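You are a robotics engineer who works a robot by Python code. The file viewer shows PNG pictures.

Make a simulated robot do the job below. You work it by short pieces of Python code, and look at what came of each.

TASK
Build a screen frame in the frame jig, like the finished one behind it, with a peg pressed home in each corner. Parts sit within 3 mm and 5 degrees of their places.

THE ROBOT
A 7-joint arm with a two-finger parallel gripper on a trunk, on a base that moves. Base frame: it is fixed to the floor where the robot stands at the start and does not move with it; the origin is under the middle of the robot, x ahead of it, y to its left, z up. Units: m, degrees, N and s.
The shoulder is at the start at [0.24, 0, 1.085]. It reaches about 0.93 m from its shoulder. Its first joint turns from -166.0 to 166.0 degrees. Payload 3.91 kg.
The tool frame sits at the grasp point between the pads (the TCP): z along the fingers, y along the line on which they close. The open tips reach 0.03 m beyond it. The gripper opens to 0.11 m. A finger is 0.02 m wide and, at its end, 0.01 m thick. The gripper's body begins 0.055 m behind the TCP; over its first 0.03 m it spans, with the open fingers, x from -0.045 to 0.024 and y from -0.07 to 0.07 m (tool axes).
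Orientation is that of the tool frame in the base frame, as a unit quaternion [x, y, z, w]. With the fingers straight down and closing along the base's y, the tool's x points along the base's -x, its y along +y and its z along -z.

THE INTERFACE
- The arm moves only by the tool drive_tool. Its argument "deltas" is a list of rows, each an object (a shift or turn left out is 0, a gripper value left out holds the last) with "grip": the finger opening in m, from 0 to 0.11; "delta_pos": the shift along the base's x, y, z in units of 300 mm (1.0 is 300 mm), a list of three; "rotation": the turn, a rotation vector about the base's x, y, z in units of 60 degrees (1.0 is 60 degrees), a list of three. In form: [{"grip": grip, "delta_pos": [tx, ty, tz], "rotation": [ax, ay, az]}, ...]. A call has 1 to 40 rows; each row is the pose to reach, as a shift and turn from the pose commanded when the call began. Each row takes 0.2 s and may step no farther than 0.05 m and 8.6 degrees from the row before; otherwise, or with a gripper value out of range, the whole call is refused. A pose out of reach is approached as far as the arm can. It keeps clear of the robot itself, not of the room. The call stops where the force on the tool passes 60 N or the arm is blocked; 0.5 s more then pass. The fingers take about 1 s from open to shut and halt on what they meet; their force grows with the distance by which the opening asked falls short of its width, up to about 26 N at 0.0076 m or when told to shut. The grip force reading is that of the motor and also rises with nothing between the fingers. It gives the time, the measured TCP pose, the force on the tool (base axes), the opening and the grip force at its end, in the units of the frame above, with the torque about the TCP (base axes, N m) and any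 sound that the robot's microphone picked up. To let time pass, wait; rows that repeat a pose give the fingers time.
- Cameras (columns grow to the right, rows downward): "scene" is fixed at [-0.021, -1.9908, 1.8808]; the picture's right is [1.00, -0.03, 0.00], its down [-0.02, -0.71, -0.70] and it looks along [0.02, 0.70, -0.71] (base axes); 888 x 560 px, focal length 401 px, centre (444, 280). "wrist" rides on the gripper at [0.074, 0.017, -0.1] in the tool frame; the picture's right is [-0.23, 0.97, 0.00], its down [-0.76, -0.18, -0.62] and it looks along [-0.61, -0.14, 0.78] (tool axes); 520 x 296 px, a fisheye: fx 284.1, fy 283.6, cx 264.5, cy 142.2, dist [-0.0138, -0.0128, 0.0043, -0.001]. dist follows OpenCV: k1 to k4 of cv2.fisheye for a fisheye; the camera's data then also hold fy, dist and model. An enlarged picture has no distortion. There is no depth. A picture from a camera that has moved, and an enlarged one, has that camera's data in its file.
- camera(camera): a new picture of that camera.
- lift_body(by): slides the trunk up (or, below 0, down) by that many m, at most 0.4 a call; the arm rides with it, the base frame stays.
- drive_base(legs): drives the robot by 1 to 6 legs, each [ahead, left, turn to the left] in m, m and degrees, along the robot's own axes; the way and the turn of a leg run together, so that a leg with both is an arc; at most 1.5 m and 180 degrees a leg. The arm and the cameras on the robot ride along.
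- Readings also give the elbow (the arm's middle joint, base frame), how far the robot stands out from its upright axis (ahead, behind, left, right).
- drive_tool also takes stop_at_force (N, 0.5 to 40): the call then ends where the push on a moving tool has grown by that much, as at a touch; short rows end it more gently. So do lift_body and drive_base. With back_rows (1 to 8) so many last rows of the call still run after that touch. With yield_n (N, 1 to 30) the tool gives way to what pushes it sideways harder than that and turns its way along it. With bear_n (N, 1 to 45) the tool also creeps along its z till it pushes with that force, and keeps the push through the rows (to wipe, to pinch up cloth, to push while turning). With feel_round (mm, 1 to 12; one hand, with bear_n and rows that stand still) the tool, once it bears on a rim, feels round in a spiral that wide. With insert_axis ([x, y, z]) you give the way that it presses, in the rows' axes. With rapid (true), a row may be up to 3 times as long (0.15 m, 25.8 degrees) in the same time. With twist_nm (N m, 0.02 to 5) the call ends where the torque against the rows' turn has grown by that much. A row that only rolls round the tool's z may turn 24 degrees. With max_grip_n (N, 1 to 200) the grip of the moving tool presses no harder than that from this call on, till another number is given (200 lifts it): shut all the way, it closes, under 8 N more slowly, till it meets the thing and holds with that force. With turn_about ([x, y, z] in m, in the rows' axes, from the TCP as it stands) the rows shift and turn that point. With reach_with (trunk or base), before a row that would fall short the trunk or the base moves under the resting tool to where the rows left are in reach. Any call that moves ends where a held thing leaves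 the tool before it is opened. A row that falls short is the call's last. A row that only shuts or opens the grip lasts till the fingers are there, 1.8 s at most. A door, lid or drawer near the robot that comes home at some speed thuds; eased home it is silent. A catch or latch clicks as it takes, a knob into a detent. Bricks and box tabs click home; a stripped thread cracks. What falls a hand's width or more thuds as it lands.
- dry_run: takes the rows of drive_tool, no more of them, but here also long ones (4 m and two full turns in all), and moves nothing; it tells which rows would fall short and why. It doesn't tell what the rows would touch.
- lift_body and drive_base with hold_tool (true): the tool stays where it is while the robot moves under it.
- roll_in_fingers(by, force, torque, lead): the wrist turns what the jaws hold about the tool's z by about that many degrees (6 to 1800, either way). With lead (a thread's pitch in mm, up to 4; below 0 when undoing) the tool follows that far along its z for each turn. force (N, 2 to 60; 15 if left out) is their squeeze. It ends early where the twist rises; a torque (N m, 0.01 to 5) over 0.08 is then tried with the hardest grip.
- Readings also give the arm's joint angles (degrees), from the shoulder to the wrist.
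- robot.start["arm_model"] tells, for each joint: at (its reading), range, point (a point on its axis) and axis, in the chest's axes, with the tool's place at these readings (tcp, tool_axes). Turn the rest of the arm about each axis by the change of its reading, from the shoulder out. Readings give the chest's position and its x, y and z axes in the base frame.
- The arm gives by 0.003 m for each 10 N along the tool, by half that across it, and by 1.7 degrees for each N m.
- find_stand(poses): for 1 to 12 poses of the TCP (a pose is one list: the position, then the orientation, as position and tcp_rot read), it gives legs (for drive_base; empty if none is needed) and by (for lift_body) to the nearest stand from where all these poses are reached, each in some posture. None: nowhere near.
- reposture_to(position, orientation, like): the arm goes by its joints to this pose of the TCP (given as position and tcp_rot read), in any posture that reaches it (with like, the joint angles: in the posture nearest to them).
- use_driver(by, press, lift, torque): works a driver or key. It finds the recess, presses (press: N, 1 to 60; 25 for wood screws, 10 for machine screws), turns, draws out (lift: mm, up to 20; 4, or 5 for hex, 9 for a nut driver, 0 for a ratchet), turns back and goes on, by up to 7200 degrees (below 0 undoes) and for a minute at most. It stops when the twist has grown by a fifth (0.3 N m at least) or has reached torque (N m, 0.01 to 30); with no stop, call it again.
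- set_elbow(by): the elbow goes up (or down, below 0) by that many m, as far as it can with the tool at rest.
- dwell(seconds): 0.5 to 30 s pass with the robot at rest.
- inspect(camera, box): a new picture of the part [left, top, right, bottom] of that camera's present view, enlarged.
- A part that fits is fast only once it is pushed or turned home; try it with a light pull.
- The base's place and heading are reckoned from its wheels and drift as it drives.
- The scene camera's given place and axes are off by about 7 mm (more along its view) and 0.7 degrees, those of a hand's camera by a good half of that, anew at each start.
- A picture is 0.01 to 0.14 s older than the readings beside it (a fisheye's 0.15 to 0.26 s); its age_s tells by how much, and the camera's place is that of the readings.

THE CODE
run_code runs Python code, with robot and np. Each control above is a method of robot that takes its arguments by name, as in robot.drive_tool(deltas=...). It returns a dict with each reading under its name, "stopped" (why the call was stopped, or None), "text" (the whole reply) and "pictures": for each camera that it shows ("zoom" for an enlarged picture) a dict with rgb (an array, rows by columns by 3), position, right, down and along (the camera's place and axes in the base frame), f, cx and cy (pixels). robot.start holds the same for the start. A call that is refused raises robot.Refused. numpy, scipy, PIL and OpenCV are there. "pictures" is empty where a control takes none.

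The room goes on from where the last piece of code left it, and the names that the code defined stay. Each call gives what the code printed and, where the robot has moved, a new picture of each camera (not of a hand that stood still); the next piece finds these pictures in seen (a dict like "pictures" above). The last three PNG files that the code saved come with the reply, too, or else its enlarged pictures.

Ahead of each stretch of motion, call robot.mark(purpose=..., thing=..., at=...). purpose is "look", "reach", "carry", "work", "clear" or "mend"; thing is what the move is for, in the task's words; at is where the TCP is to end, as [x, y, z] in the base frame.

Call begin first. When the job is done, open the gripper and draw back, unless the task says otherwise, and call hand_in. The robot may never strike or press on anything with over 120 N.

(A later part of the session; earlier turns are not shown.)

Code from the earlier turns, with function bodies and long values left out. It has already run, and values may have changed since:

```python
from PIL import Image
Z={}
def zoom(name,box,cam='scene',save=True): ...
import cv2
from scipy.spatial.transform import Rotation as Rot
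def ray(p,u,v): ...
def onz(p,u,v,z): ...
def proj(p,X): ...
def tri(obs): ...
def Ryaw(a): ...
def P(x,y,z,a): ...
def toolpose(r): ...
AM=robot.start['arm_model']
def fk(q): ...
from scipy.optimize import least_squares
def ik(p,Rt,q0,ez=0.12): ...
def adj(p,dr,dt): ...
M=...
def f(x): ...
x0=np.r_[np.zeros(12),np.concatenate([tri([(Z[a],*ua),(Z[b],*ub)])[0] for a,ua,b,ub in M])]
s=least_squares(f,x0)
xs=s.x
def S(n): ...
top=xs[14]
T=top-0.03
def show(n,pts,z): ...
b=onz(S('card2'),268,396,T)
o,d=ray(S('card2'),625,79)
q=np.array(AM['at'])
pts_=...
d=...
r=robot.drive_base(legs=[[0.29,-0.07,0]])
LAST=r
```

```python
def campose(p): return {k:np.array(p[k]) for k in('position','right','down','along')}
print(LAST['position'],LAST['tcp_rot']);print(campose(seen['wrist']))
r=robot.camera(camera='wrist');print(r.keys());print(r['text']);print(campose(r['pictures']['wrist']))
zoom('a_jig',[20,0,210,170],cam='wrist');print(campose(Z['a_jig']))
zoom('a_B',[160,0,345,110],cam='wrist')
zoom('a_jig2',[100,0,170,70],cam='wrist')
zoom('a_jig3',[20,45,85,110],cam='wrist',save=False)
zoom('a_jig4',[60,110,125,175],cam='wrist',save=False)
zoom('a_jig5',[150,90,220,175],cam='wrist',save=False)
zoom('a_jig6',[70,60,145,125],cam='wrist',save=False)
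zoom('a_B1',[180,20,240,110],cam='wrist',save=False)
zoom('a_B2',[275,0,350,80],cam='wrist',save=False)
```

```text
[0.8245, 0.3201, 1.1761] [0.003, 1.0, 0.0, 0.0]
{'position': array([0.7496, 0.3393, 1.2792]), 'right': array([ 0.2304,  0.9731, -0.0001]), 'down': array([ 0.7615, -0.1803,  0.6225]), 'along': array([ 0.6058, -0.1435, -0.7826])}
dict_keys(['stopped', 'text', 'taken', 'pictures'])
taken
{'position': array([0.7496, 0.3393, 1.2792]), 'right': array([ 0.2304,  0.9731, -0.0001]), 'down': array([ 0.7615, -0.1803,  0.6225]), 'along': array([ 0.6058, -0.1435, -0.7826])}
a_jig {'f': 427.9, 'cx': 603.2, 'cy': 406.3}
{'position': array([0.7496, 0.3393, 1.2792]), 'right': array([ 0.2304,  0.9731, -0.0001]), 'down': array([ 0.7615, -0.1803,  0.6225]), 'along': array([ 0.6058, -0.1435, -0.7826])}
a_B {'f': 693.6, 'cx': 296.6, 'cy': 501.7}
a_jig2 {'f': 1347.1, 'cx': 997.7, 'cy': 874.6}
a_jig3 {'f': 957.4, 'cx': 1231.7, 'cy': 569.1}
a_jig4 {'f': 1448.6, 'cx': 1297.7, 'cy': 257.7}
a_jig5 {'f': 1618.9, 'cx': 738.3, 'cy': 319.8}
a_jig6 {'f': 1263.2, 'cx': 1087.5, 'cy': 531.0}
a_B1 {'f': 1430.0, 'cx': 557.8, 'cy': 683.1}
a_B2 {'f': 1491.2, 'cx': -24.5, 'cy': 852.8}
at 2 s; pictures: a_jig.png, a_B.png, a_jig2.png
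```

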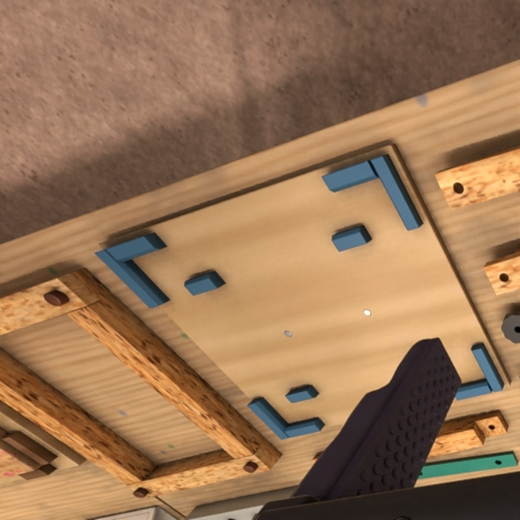

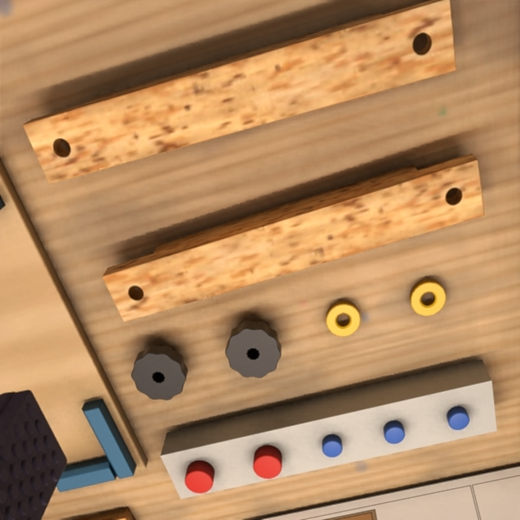

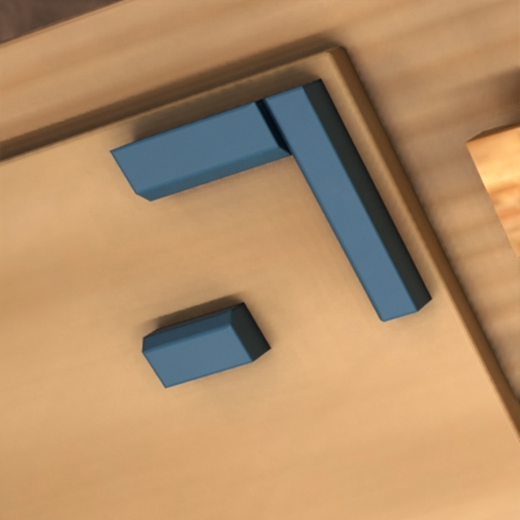

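```python
import time,pickle
CMD={'p':np.array([0.8242,0.3207,1.1775]),'R':Ryaw(-0.28),'g':0.11}
ST={}
def survey(name,res=None,step=80,size=96,ys=(0,72,144),extra=()):
    res=res or LAST;t0=time.time();tiles=[]
    raw=robot.camera(camera='wrist')['pictures']['wrist']
    for y in ys:
        for x in list(range(0,520-size,step))+[520-size]:
            tiles.append(robot.inspect(camera='wrist',box=[x,y,x+size,y+size])['pictures']['zoom'])
    for b in extra: tiles.append(robot.inspect(camera='wrist',box=list(b))['pictures']['zoom'])
    ST[name]=dict(raw=raw,tiles=tiles,cmd=dict(CMD),pos=np.array(res['position']),rot=Rot.from_quat(res['tcp_rot']),q=np.array(res['joint angles']),opening=res['opening'],chest=np.array(res['chest position']),force=np.array(res['wrist_force']),cam=camRT(raw))
    print('survey',name,len(tiles),round(time.time()-t0,1),'s')
def camRT(p):
    M=np.stack([p['right'],p['down'],p['along']],1);return Rot.from_matrix(M),np.array(p['position'])
def render(st,D,shape):
    # D: directions in camera frame (N,3); picks the sharpest tile for each
    out=np.zeros((len(D),3),np.uint8);best=np.zeros(len(D));z=np.where(D[:,2]>1e-3,D[:,2],np.nan);x=D[:,0]/z;y=D[:,1]/z
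    for t in st['tiles']:
        u=t['cx']+t['f']*x;v=t['cy']+t['f']*y;H,W=t['rgb'].shape[:2]
        ok=(u>1)&(u<W-2)&(v>1)&(v<H-2)&(t['f']>best)
        if not ok.any(): continue
        im=cv2.remap(t['rgb'],np.nan_to_num(u).reshape(shape).astype(np.float32),np.nan_to_num(v).reshape(shape).astype(np.float32),cv2.INTER_LINEAR).reshape(-1,3)
        out[ok]=im[ok];best[ok]=t['f']
    return out.reshape(*shape,3)
def ortho(name,z,xr,yr,res=0.0005,cam=None):
    # rows: x falling (far side on top); columns: y falling (left of robot on the left)
    st=ST[name];R,c=cam or st.get('fit',st['cam'])
    xs_=np.arange(xr[1],xr[0],-res);ys_=np.arange(yr[1],yr[0],-res);X,Y=np.meshgrid(xs_,ys_,indexing='ij')
    D=(np.stack([X.ravel(),Y.ravel(),np.full(X.size,z)],1)-c)@R.as_matrix()
    return render(st,D,X.shape)
def grid(im,xr,yr,res,g=0.05):
    im=im.copy()
    for x in np.arange(np.ceil(xr[0]/g)*g,xr[1],g):
        v=int(round((xr[1]-x)/res));cv2.line(im,(0,v),(12,v),(0,255,0),1);cv2.putText(im,'%.3f'%x,(14,v+4),0,0.4,(0,255,0),1)
    for y in np.arange(np.ceil(yr[0]/g)*g,yr[1],g):
        u=int(round((yr[1]-y)/res));cv2.line(im,(u,0),(u,12),(0,255,0),1);cv2.putText(im,'%.3f'%y,(u-16,24),0,0.4,(0,255,0),1)
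    return im
def save(im,n): Image.fromarray(im).save(n+'.png')
from scipy.interpolate import PchipInterpolator
from scipy.spatial.transform import Slerp
def plan(wps,vmax=0.04,wmax=7.5,ease=True,slow_end=None):
    # wps: list of (pos, Rot or None, grip or None); smooth path from the commanded pose
    Ps=[CMD['p']];Rs=[CMD['R']];Gs=[CMD['g']]
    for p,R,g in wps: Ps.append(np.array(p,float));Rs.append(R if R is not None else Rs[-1]);Gs.append(g if g is not None else Gs[-1])
    V=np.array([(R*Rs[0].inv()).as_rotvec() for R in Rs]);Ps=np.array(Ps)
    d=np.maximum(np.linalg.norm(np.diff(Ps,axis=0),axis=1)/vmax,np.degrees(np.linalg.norm(np.diff(V,axis=0),axis=1))/wmax)+1e-3
    s=np.r_[0,np.cumsum(d)];F=PchipInterpolator(s,np.c_[Ps,V,Gs]);ss=np.linspace(0,s[-1],2000);Y=F(ss)
    L=np.r_[0,np.cumsum(np.maximum(np.linalg.norm(np.diff(Y[:,:3],axis=0),axis=1)/vmax,np.degrees(np.linalg.norm(np.diff(Y[:,3:6],axis=0),axis=1))/wmax)+1e-9)]
    w=np.ones_like(L)
    if ease: w=np.minimum(1,np.minimum(0.3+np.sqrt(L)*0.6,(slow_end or 0.2)+np.sqrt(L[-1]-L)*0.5))
    t=np.r_[0,np.cumsum(np.diff(L)/((w[1:]+w[:-1])/2))];n=max(1,int(np.ceil(t[-1])))
    Y=F(np.interp(np.linspace(0,t[-1],n+1)[1:],t,ss))
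    return [dict(grip=float(np.clip(y[6],0,0.11)),delta_pos=[float(a) for a in (y[:3]-Ps[0])/0.3],rotation=[float(a) for a in np.degrees(y[3:6])/60]) for y in Y]
def run(rows,**kw):
    global LAST
    r=robot.drive_tool(deltas=rows,**kw);LAST=r;e=rows[-1]
    CMD['p']=CMD['p']+0.3*np.array(e.get('delta_pos',[0,0,0]));CMD['R']=Rot.from_rotvec(np.radians(60*np.array(e.get('rotation',[0,0,0]))))*CMD['R'];CMD['g']=e.get('grip',CMD['g'])
    print(len(rows),'rows | stopped',r['stopped'],'| t',r['t'],'pos',r['position'],'cmd',CMD['p'],'rot',r['tcp_rot'],'F',r['wrist_force'],'M',r['moment'],'open',r['opening'],r['grip_force'],'q',r['joint angles'],'elbow',r['elbow'])
    known=('t:','position','tcp_rot','wrist_force','moment','opening','grip_force','joint angles','elbow','trunk travel','robot x','stands out','chest')
    for l in r['text'].split('\n'):
        if not l.startswith(known): print('  >',l)
    return r
survey('s0')
xr=(0.72,1.30);yr=(-0.5,0.45)
save(grid(ortho('s0',0.875,xr,yr,0.0008),xr,yr,0.0008),'o')
rows=plan([((1.02,0.13,1.11),Ryaw(-90),None)])
print(robot.dry_run(deltas=rows)['text'])
print(robot.dry_run(deltas=plan([((1.02,0.13,1.11),Ryaw(-90),None),((1.225,0.0,0.96),Ryaw(-78),None),((1.225,0.0,0.885),None,None)]))['text'])
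```

```text
survey s0 21 35.3 s
every row is in reach
every row is in reach
at 2 s; pictures: scene, wrist, o.png
```

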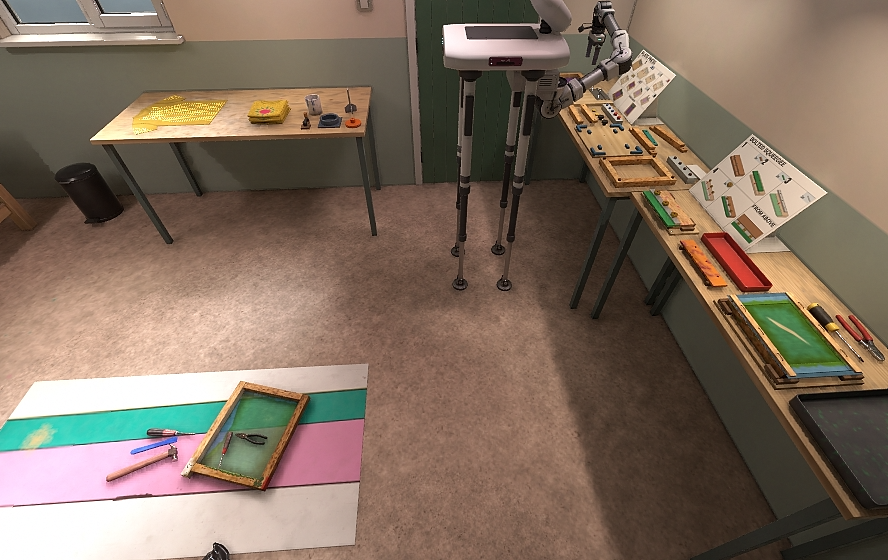

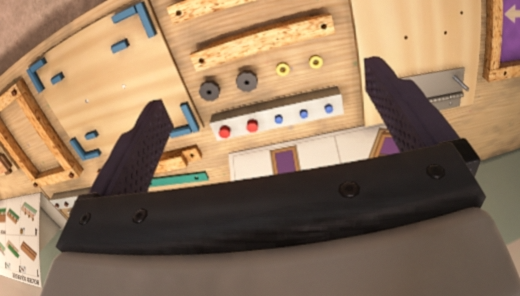

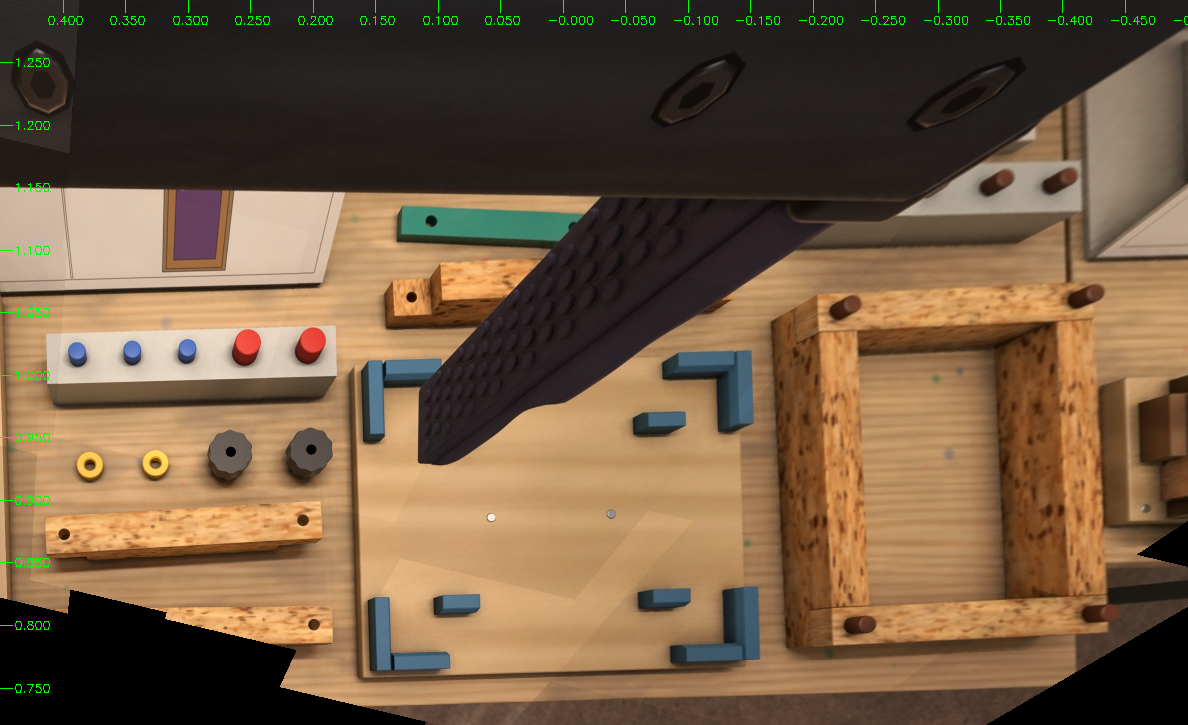

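```python
robot.mark(purpose='reach',thing='far long rail',at=[1.02,0.13,1.11])
run(rows)
survey('s1',ys=(0,72,144))
xr=(0.72,1.36);yr=(-0.5,0.25)
save(grid(ortho('s1',0.875,xr,yr,0.0007),xr,yr,0.0007),'o')
```

```text
14 rows | stopped None | t 5.7 pos [1.021, 0.1294, 1.1108] cmd [1.02 0.13 1.11] rot [0.708, 0.706, 0.0, -0.001] F [-0.3, 0.6, 0.2] M [0.01, 0.0, 0.01] open 0.1101 0.0 q [23.4, 114.6, -81.8, 84.2, -65.9, 99.8, -25.4] elbow [0.8402, -0.1747, 1.2409]
  > joints allow a turn about the tool's z of: [200.0, -150.0]
survey s1 21 35.2 s
at 6 s; pictures: scene, wrist, o.png
```

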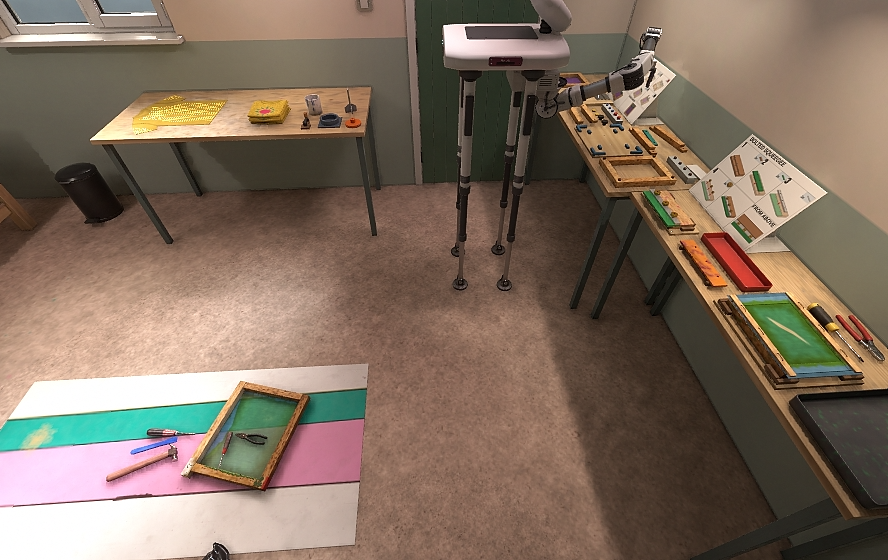

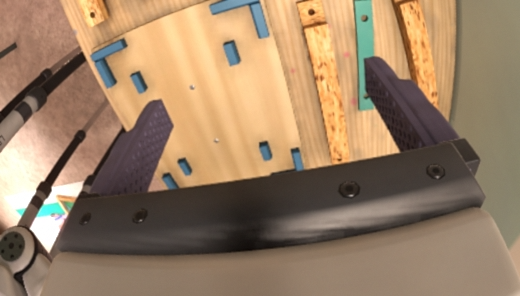

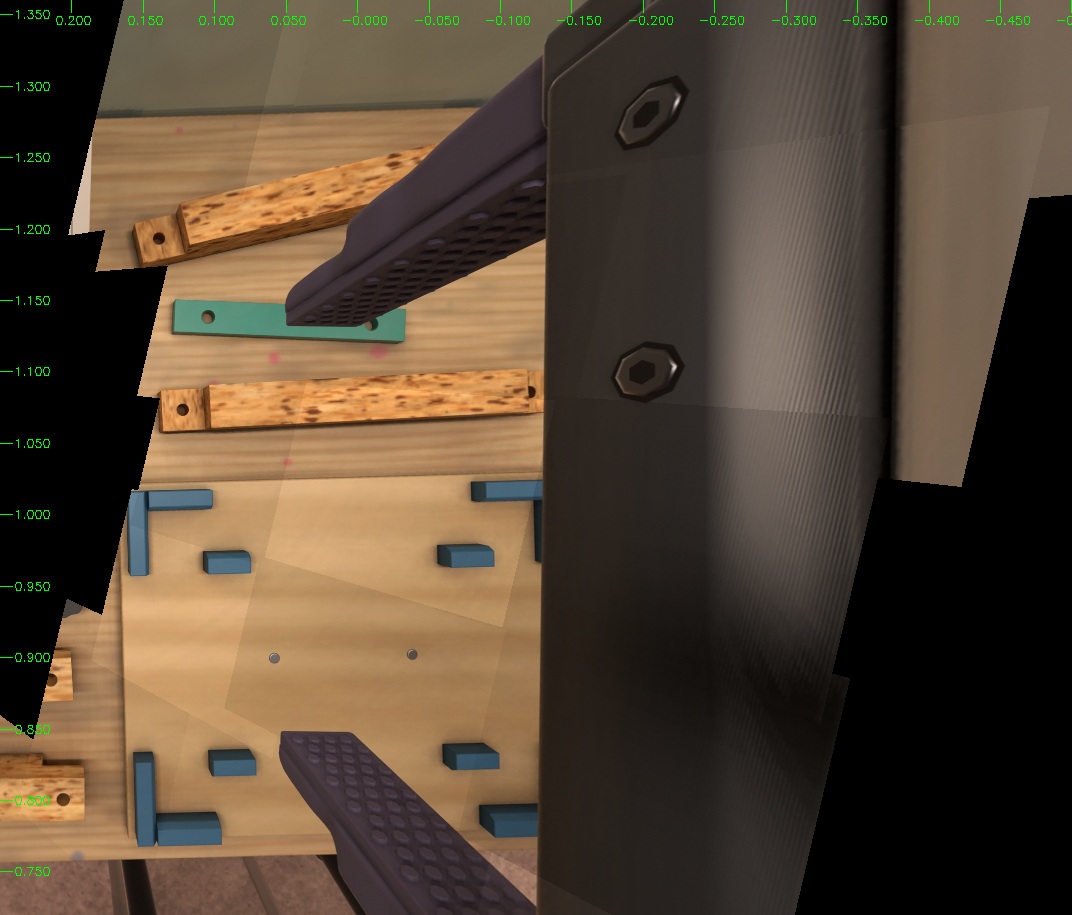

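```python
zoom('hand1',[615,15,705,110])
zoom('w_wall',[380,0,520,170],cam='wrist')
zoom('wall',[600,0,888,300])
```

```text
hand1 {'f': 2362.1, 'cx': -829.3, 'cy': 1562.1}
w_wall {'f': 464.8, 'cx': -201.7, 'cy': 427.6}
wall {'f': 748.0, 'cx': 59.2, 'cy': 522.7}
at 6 s; pictures: hand1.png, w_wall.png, wall.png
```

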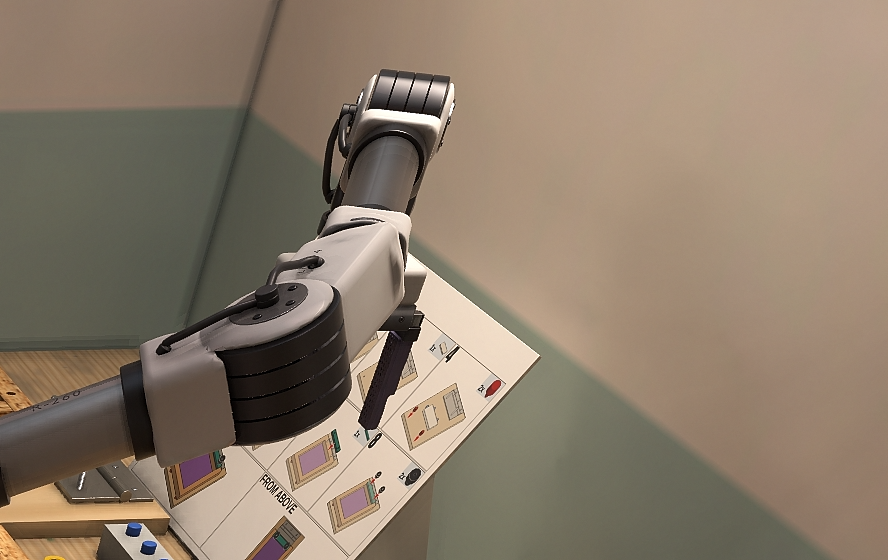

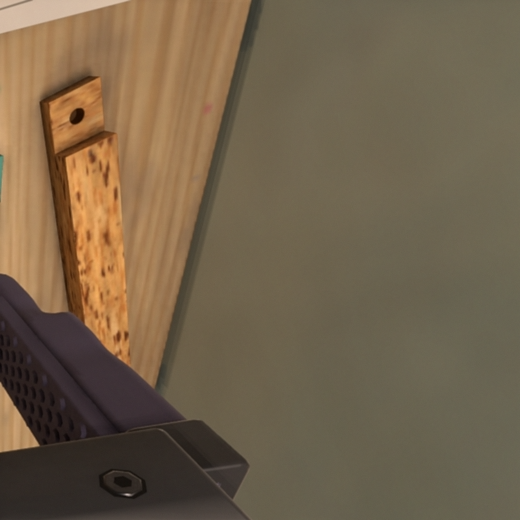

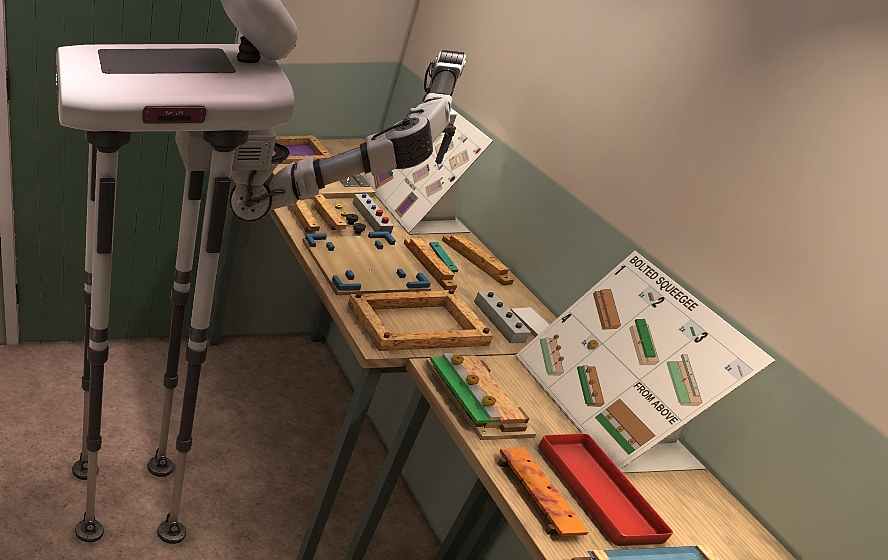

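```python
for uv in ((330,345),(420,510),(372,422)): print('wall foot',onz(S('wall'),*uv,0))
for uv in ((470,243),(545,315),(720,478),(790,548)): print('table back',onz(S('wall'),*uv,T))
for uv in ((252,0),(156,389)): print('table back w',onz(Z['w_wall'],*uv,T))
for n in('s0','s1'):
    xr=(0.75,1.15);yr=(-0.17,0.23)
    save(grid(ortho(n,0.868,xr,yr,0.0004),xr,yr,0.0004),'o'+n)
```

```text
wall foot [1.2723 0.8903 0.    ]
wall foot [ 1.2928 -0.163   0.    ]
wall foot [1.2831 0.3345 0.    ]
table back [1.2562 0.1148 0.847 ]
table back [ 1.2826 -0.2937  0.847 ]
table back [ 1.3336 -0.9205  0.847 ]
table back [ 1.3397 -1.1107  0.847 ]
table back w [1.298  0.1695 0.847 ]
table back w [ 1.3076 -0.111   0.847 ]
at 6 s; pictures: os0.png, os1.png
```

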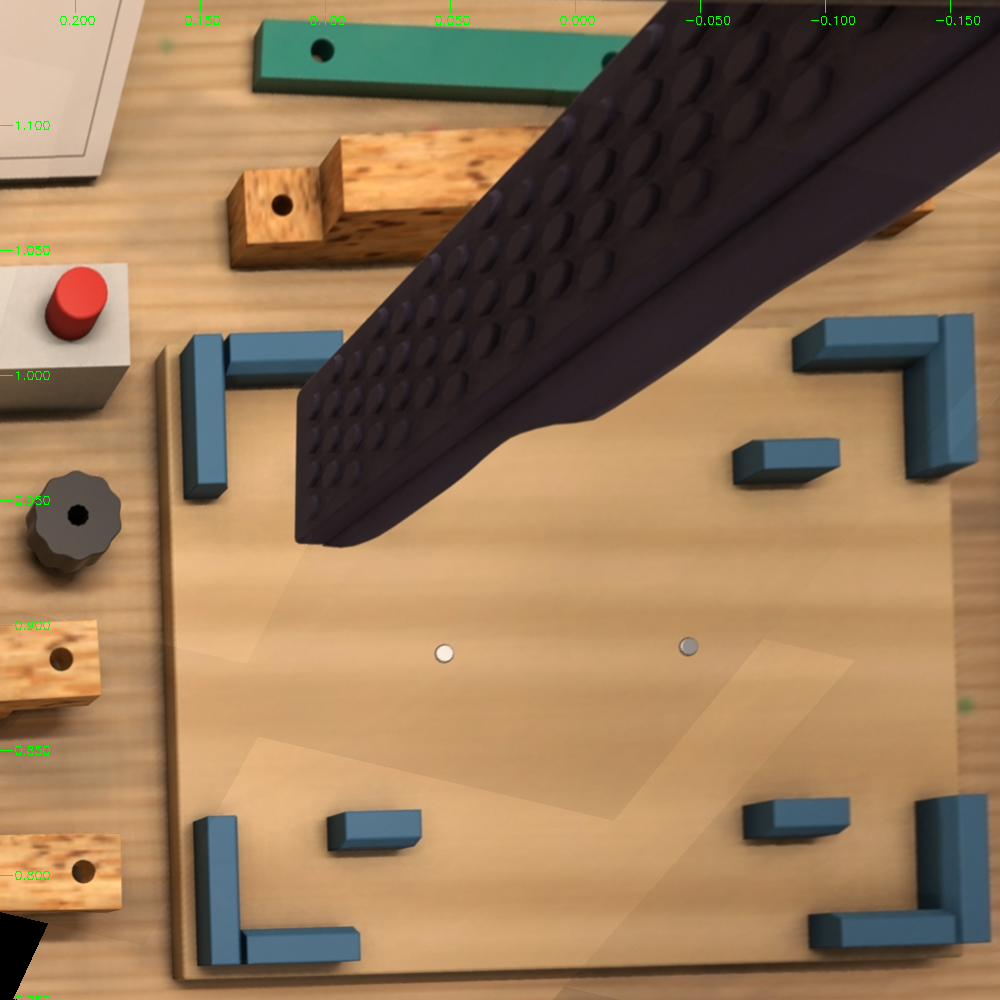

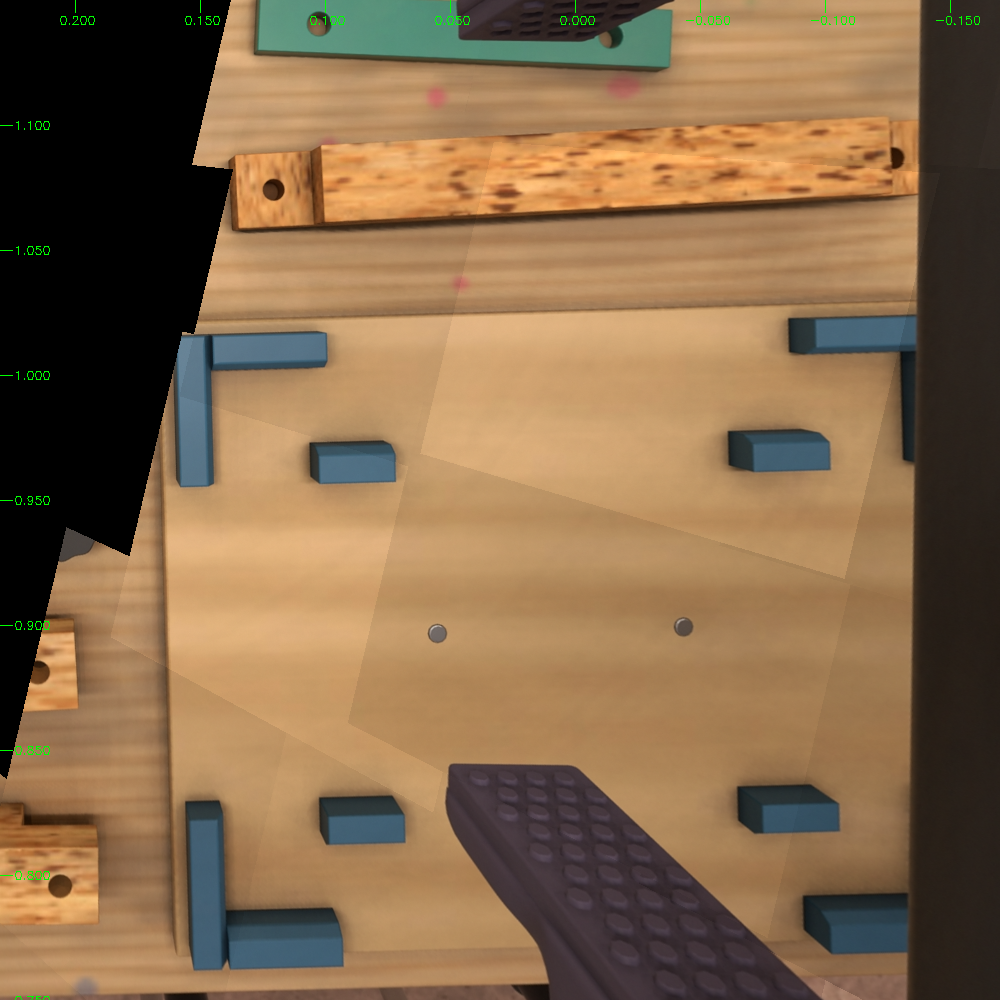

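```python
from scipy import ndimage as ndi
from scipy.spatial import ConvexHull
def pix2dir(name,z,xr,yr,res,uv,cam=None):
    st=ST[name];R,c=cam or st.get('fit',st['cam']);uv=np.atleast_2d(np.array(uv,float))
    D=(np.c_[xr[1]-uv[:,1]*res,yr[1]-uv[:,0]*res,np.full(len(uv),z)]-c)@R.as_matrix()
    return D/np.linalg.norm(D,axis=1)[:,None]
OBS={}  # key -> {stop: dir}
def circle(name,key,X,rad=0.004,show=None,store=True):
    # fit the rim of a round hole or dot on a level face
    res=0.0001;h=rad*2.2;X=np.array(X,float)
    for it in range(3):
        xr=(X[0]-h,X[0]+h);yr=(X[1]-h,X[1]+h);im=ortho(name,X[2],xr,yr,res);g=cv2.GaussianBlur(im.astype(np.float32),(0,0),1.5)
        c=np.array([h/res,h/res]);a=np.linspace(0,2*np.pi,72,endpoint=False);rr=np.arange(rad*(0.4 if it==0 else 0.7),rad*(1.7 if it==0 else 1.3),res/2)/res
        U=c[0]+np.outer(np.cos(a),rr);V=c[1]+np.outer(np.sin(a),rr)
        pr=cv2.remap(g,U.astype(np.float32),V.astype(np.float32),cv2.INTER_LINEAR);pr=np.log(pr+25)
        e=np.gradient(pr,axis=1).sum(2);k=e.argmax(1);Pp=np.c_[U[np.arange(72),k],V[np.arange(72),k]]
        s=least_squares(lambda x:np.linalg.norm(Pp-x[:2],axis=1)-x[2],[*c,rad/res],loss='cauchy',f_scale=1.5)
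        d=pix2dir(name,X[2],xr,yr,res,s.x[:2])[0];X[:2]=xr[1]-s.x[1]*res,yr[1]-s.x[0]*res
    if show is not None:
        im=im.copy();cv2.circle(im,(int(round(s.x[0]*16)),int(round(s.x[1]*16))),int(s.x[2]*16),(0,255,0),1,cv2.LINE_AA,4);im=cv2.resize(im,(160,160));cv2.putText(im,name+' '+key,(2,12),0,0.4,(0,255,255),1);show.append(im)
    if store: OBS.setdefault(key,{})[name]=d
    return X,s.x[2]*res
def sheet(ims,n,cols=6):
    ims=ims+[np.zeros_like(ims[0])]*(-len(ims)%cols);save(np.vstack([np.hstack(ims[i:i+cols]) for i in range(0,len(ims),cols)]),n)
sh=[]
def w(u,v): return (1.15-v*0.0004,0.23-u*0.0004,0.868)
for n,k,uv,rad in [('s0','sc1',(444,653),.0037),('s1','sc1',(437,633),.0037),('s0','sc2',(688,646),.0037),('s1','sc2',(683,626),.0037),('s0','Cp',(282,204),.0043),('s1','Cp',(273,189),.0043),('s0','g1',(322,50),.0047),('s1','g1',(318,24),.0047),('s0','Am',(83,871),.0045),('s1','Am',(60,886),.0045),('s0','Bm',(61,658),.0045)]:
    print(n,k,circle(n,k,w(*uv),rad,sh))
print(circle('s1','Dp',(1.1935,0.139,0.875),.004,sh),circle('s0','Bp',(0.8727,0.3988,0.875),.0043,sh))
sheet(sh,'c')
def bluecontour(name,xr=(0.74,1.05),yr=(-0.19,0.18),z=0.866,res=0.00025,n=500):
    im=ortho(name,z,xr,yr,res);g=cv2.GaussianBlur(im.astype(np.float32),(0,0),0.8);r,gg,b=g[...,0],g[...,1],g[...,2]
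    blue=(b-r>6)&(gg>r+3);blue=ndi.binary_opening(blue,iterations=3);blue=ndi.binary_fill_holes(ndi.binary_closing(blue,iterations=2))
    wood=(r-b>22)
    cs,_=cv2.findContours(blue.astype(np.uint8),cv2.RETR_EXTERNAL,cv2.CHAIN_APPROX_NONE);out=[];sm=cv2.GaussianBlur(blue.astype(np.float32),(0,0),2);gy,gx=np.gradient(sm)
    for c in cs:
        if len(c)<100: continue
        for u,v in c[::4,0]:
            nn=-np.array([gx[v,u],gy[v,u]]);nn/=np.linalg.norm(nn)+1e-9;t=np.arange(-5,5.01,0.25)
            pr=ndi.map_coordinates(r-b,[v+t*nn[1],u+t*nn[0]],order=1)
            if pr[-1]<18 or pr[0]>0: continue
            mid=(pr[0]+pr[-1])/2;k=np.argmax(pr>mid);tt=t[k-1]+0.25*(mid-pr[k-1])/(pr[k]-pr[k-1]);out.append([u+tt*nn[0],v+tt*nn[1]])
    out=np.array(out);out=out[np.linspace(0,len(out)-1,min(n,len(out))).astype(int)]
    ST[name]['blue']=pix2dir(name,z,xr,yr,res,out)
    v=im.copy()
    for u in out: cv2.circle(v,(int(round(u[0])),int(round(u[1]))),1,(255,0,0),-1)
    return v
save(bluecontour('s0'),'b0');save(bluecontour('s1'),'b1')
```

```text
s0 sc1 (array([0.8888, 0.0524, 0.868 ]), np.float64(0.003966652051246513))
s1 sc1 (array([0.8968, 0.0552, 0.868 ]), np.float64(0.0037999595766080685))
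s0 sc2 (array([ 0.8916, -0.0453,  0.868 ]), np.float64(0.0039012760305304774))
s1 sc2 (array([ 0.8995, -0.0432,  0.868 ]), np.float64(0.003794333652779998))
s0 Cp (array([1.0681, 0.1173, 0.868 ]), np.float64(0.003957327887930885))
s1 Cp (array([1.0742, 0.1207, 0.868 ]), np.float64(0.004229620321915195))
s0 g1 (array([1.1299, 0.1012, 0.868 ]), np.float64(0.004383922900539978))
s1 g1 (array([1.1405, 0.1026, 0.868 ]), np.float64(0.004942428518505045))
s0 Am (array([0.8015, 0.1967, 0.868 ]), np.float64(0.004544696955138032))
s1 Am (array([0.7957, 0.2061, 0.868 ]), np.float64(0.0045716868188984145))
s0 Bm (array([0.8865, 0.2057, 0.868 ]), np.float64(0.004513356795428717))
(array([1.1933, 0.139 , 0.875 ]), np.float64(0.004098388830855069)) (array([0.873 , 0.3991, 0.875 ]), np.float64(0.004435142173169962))
at 6 s; pictures: c.png, b0.png, b1.png
```

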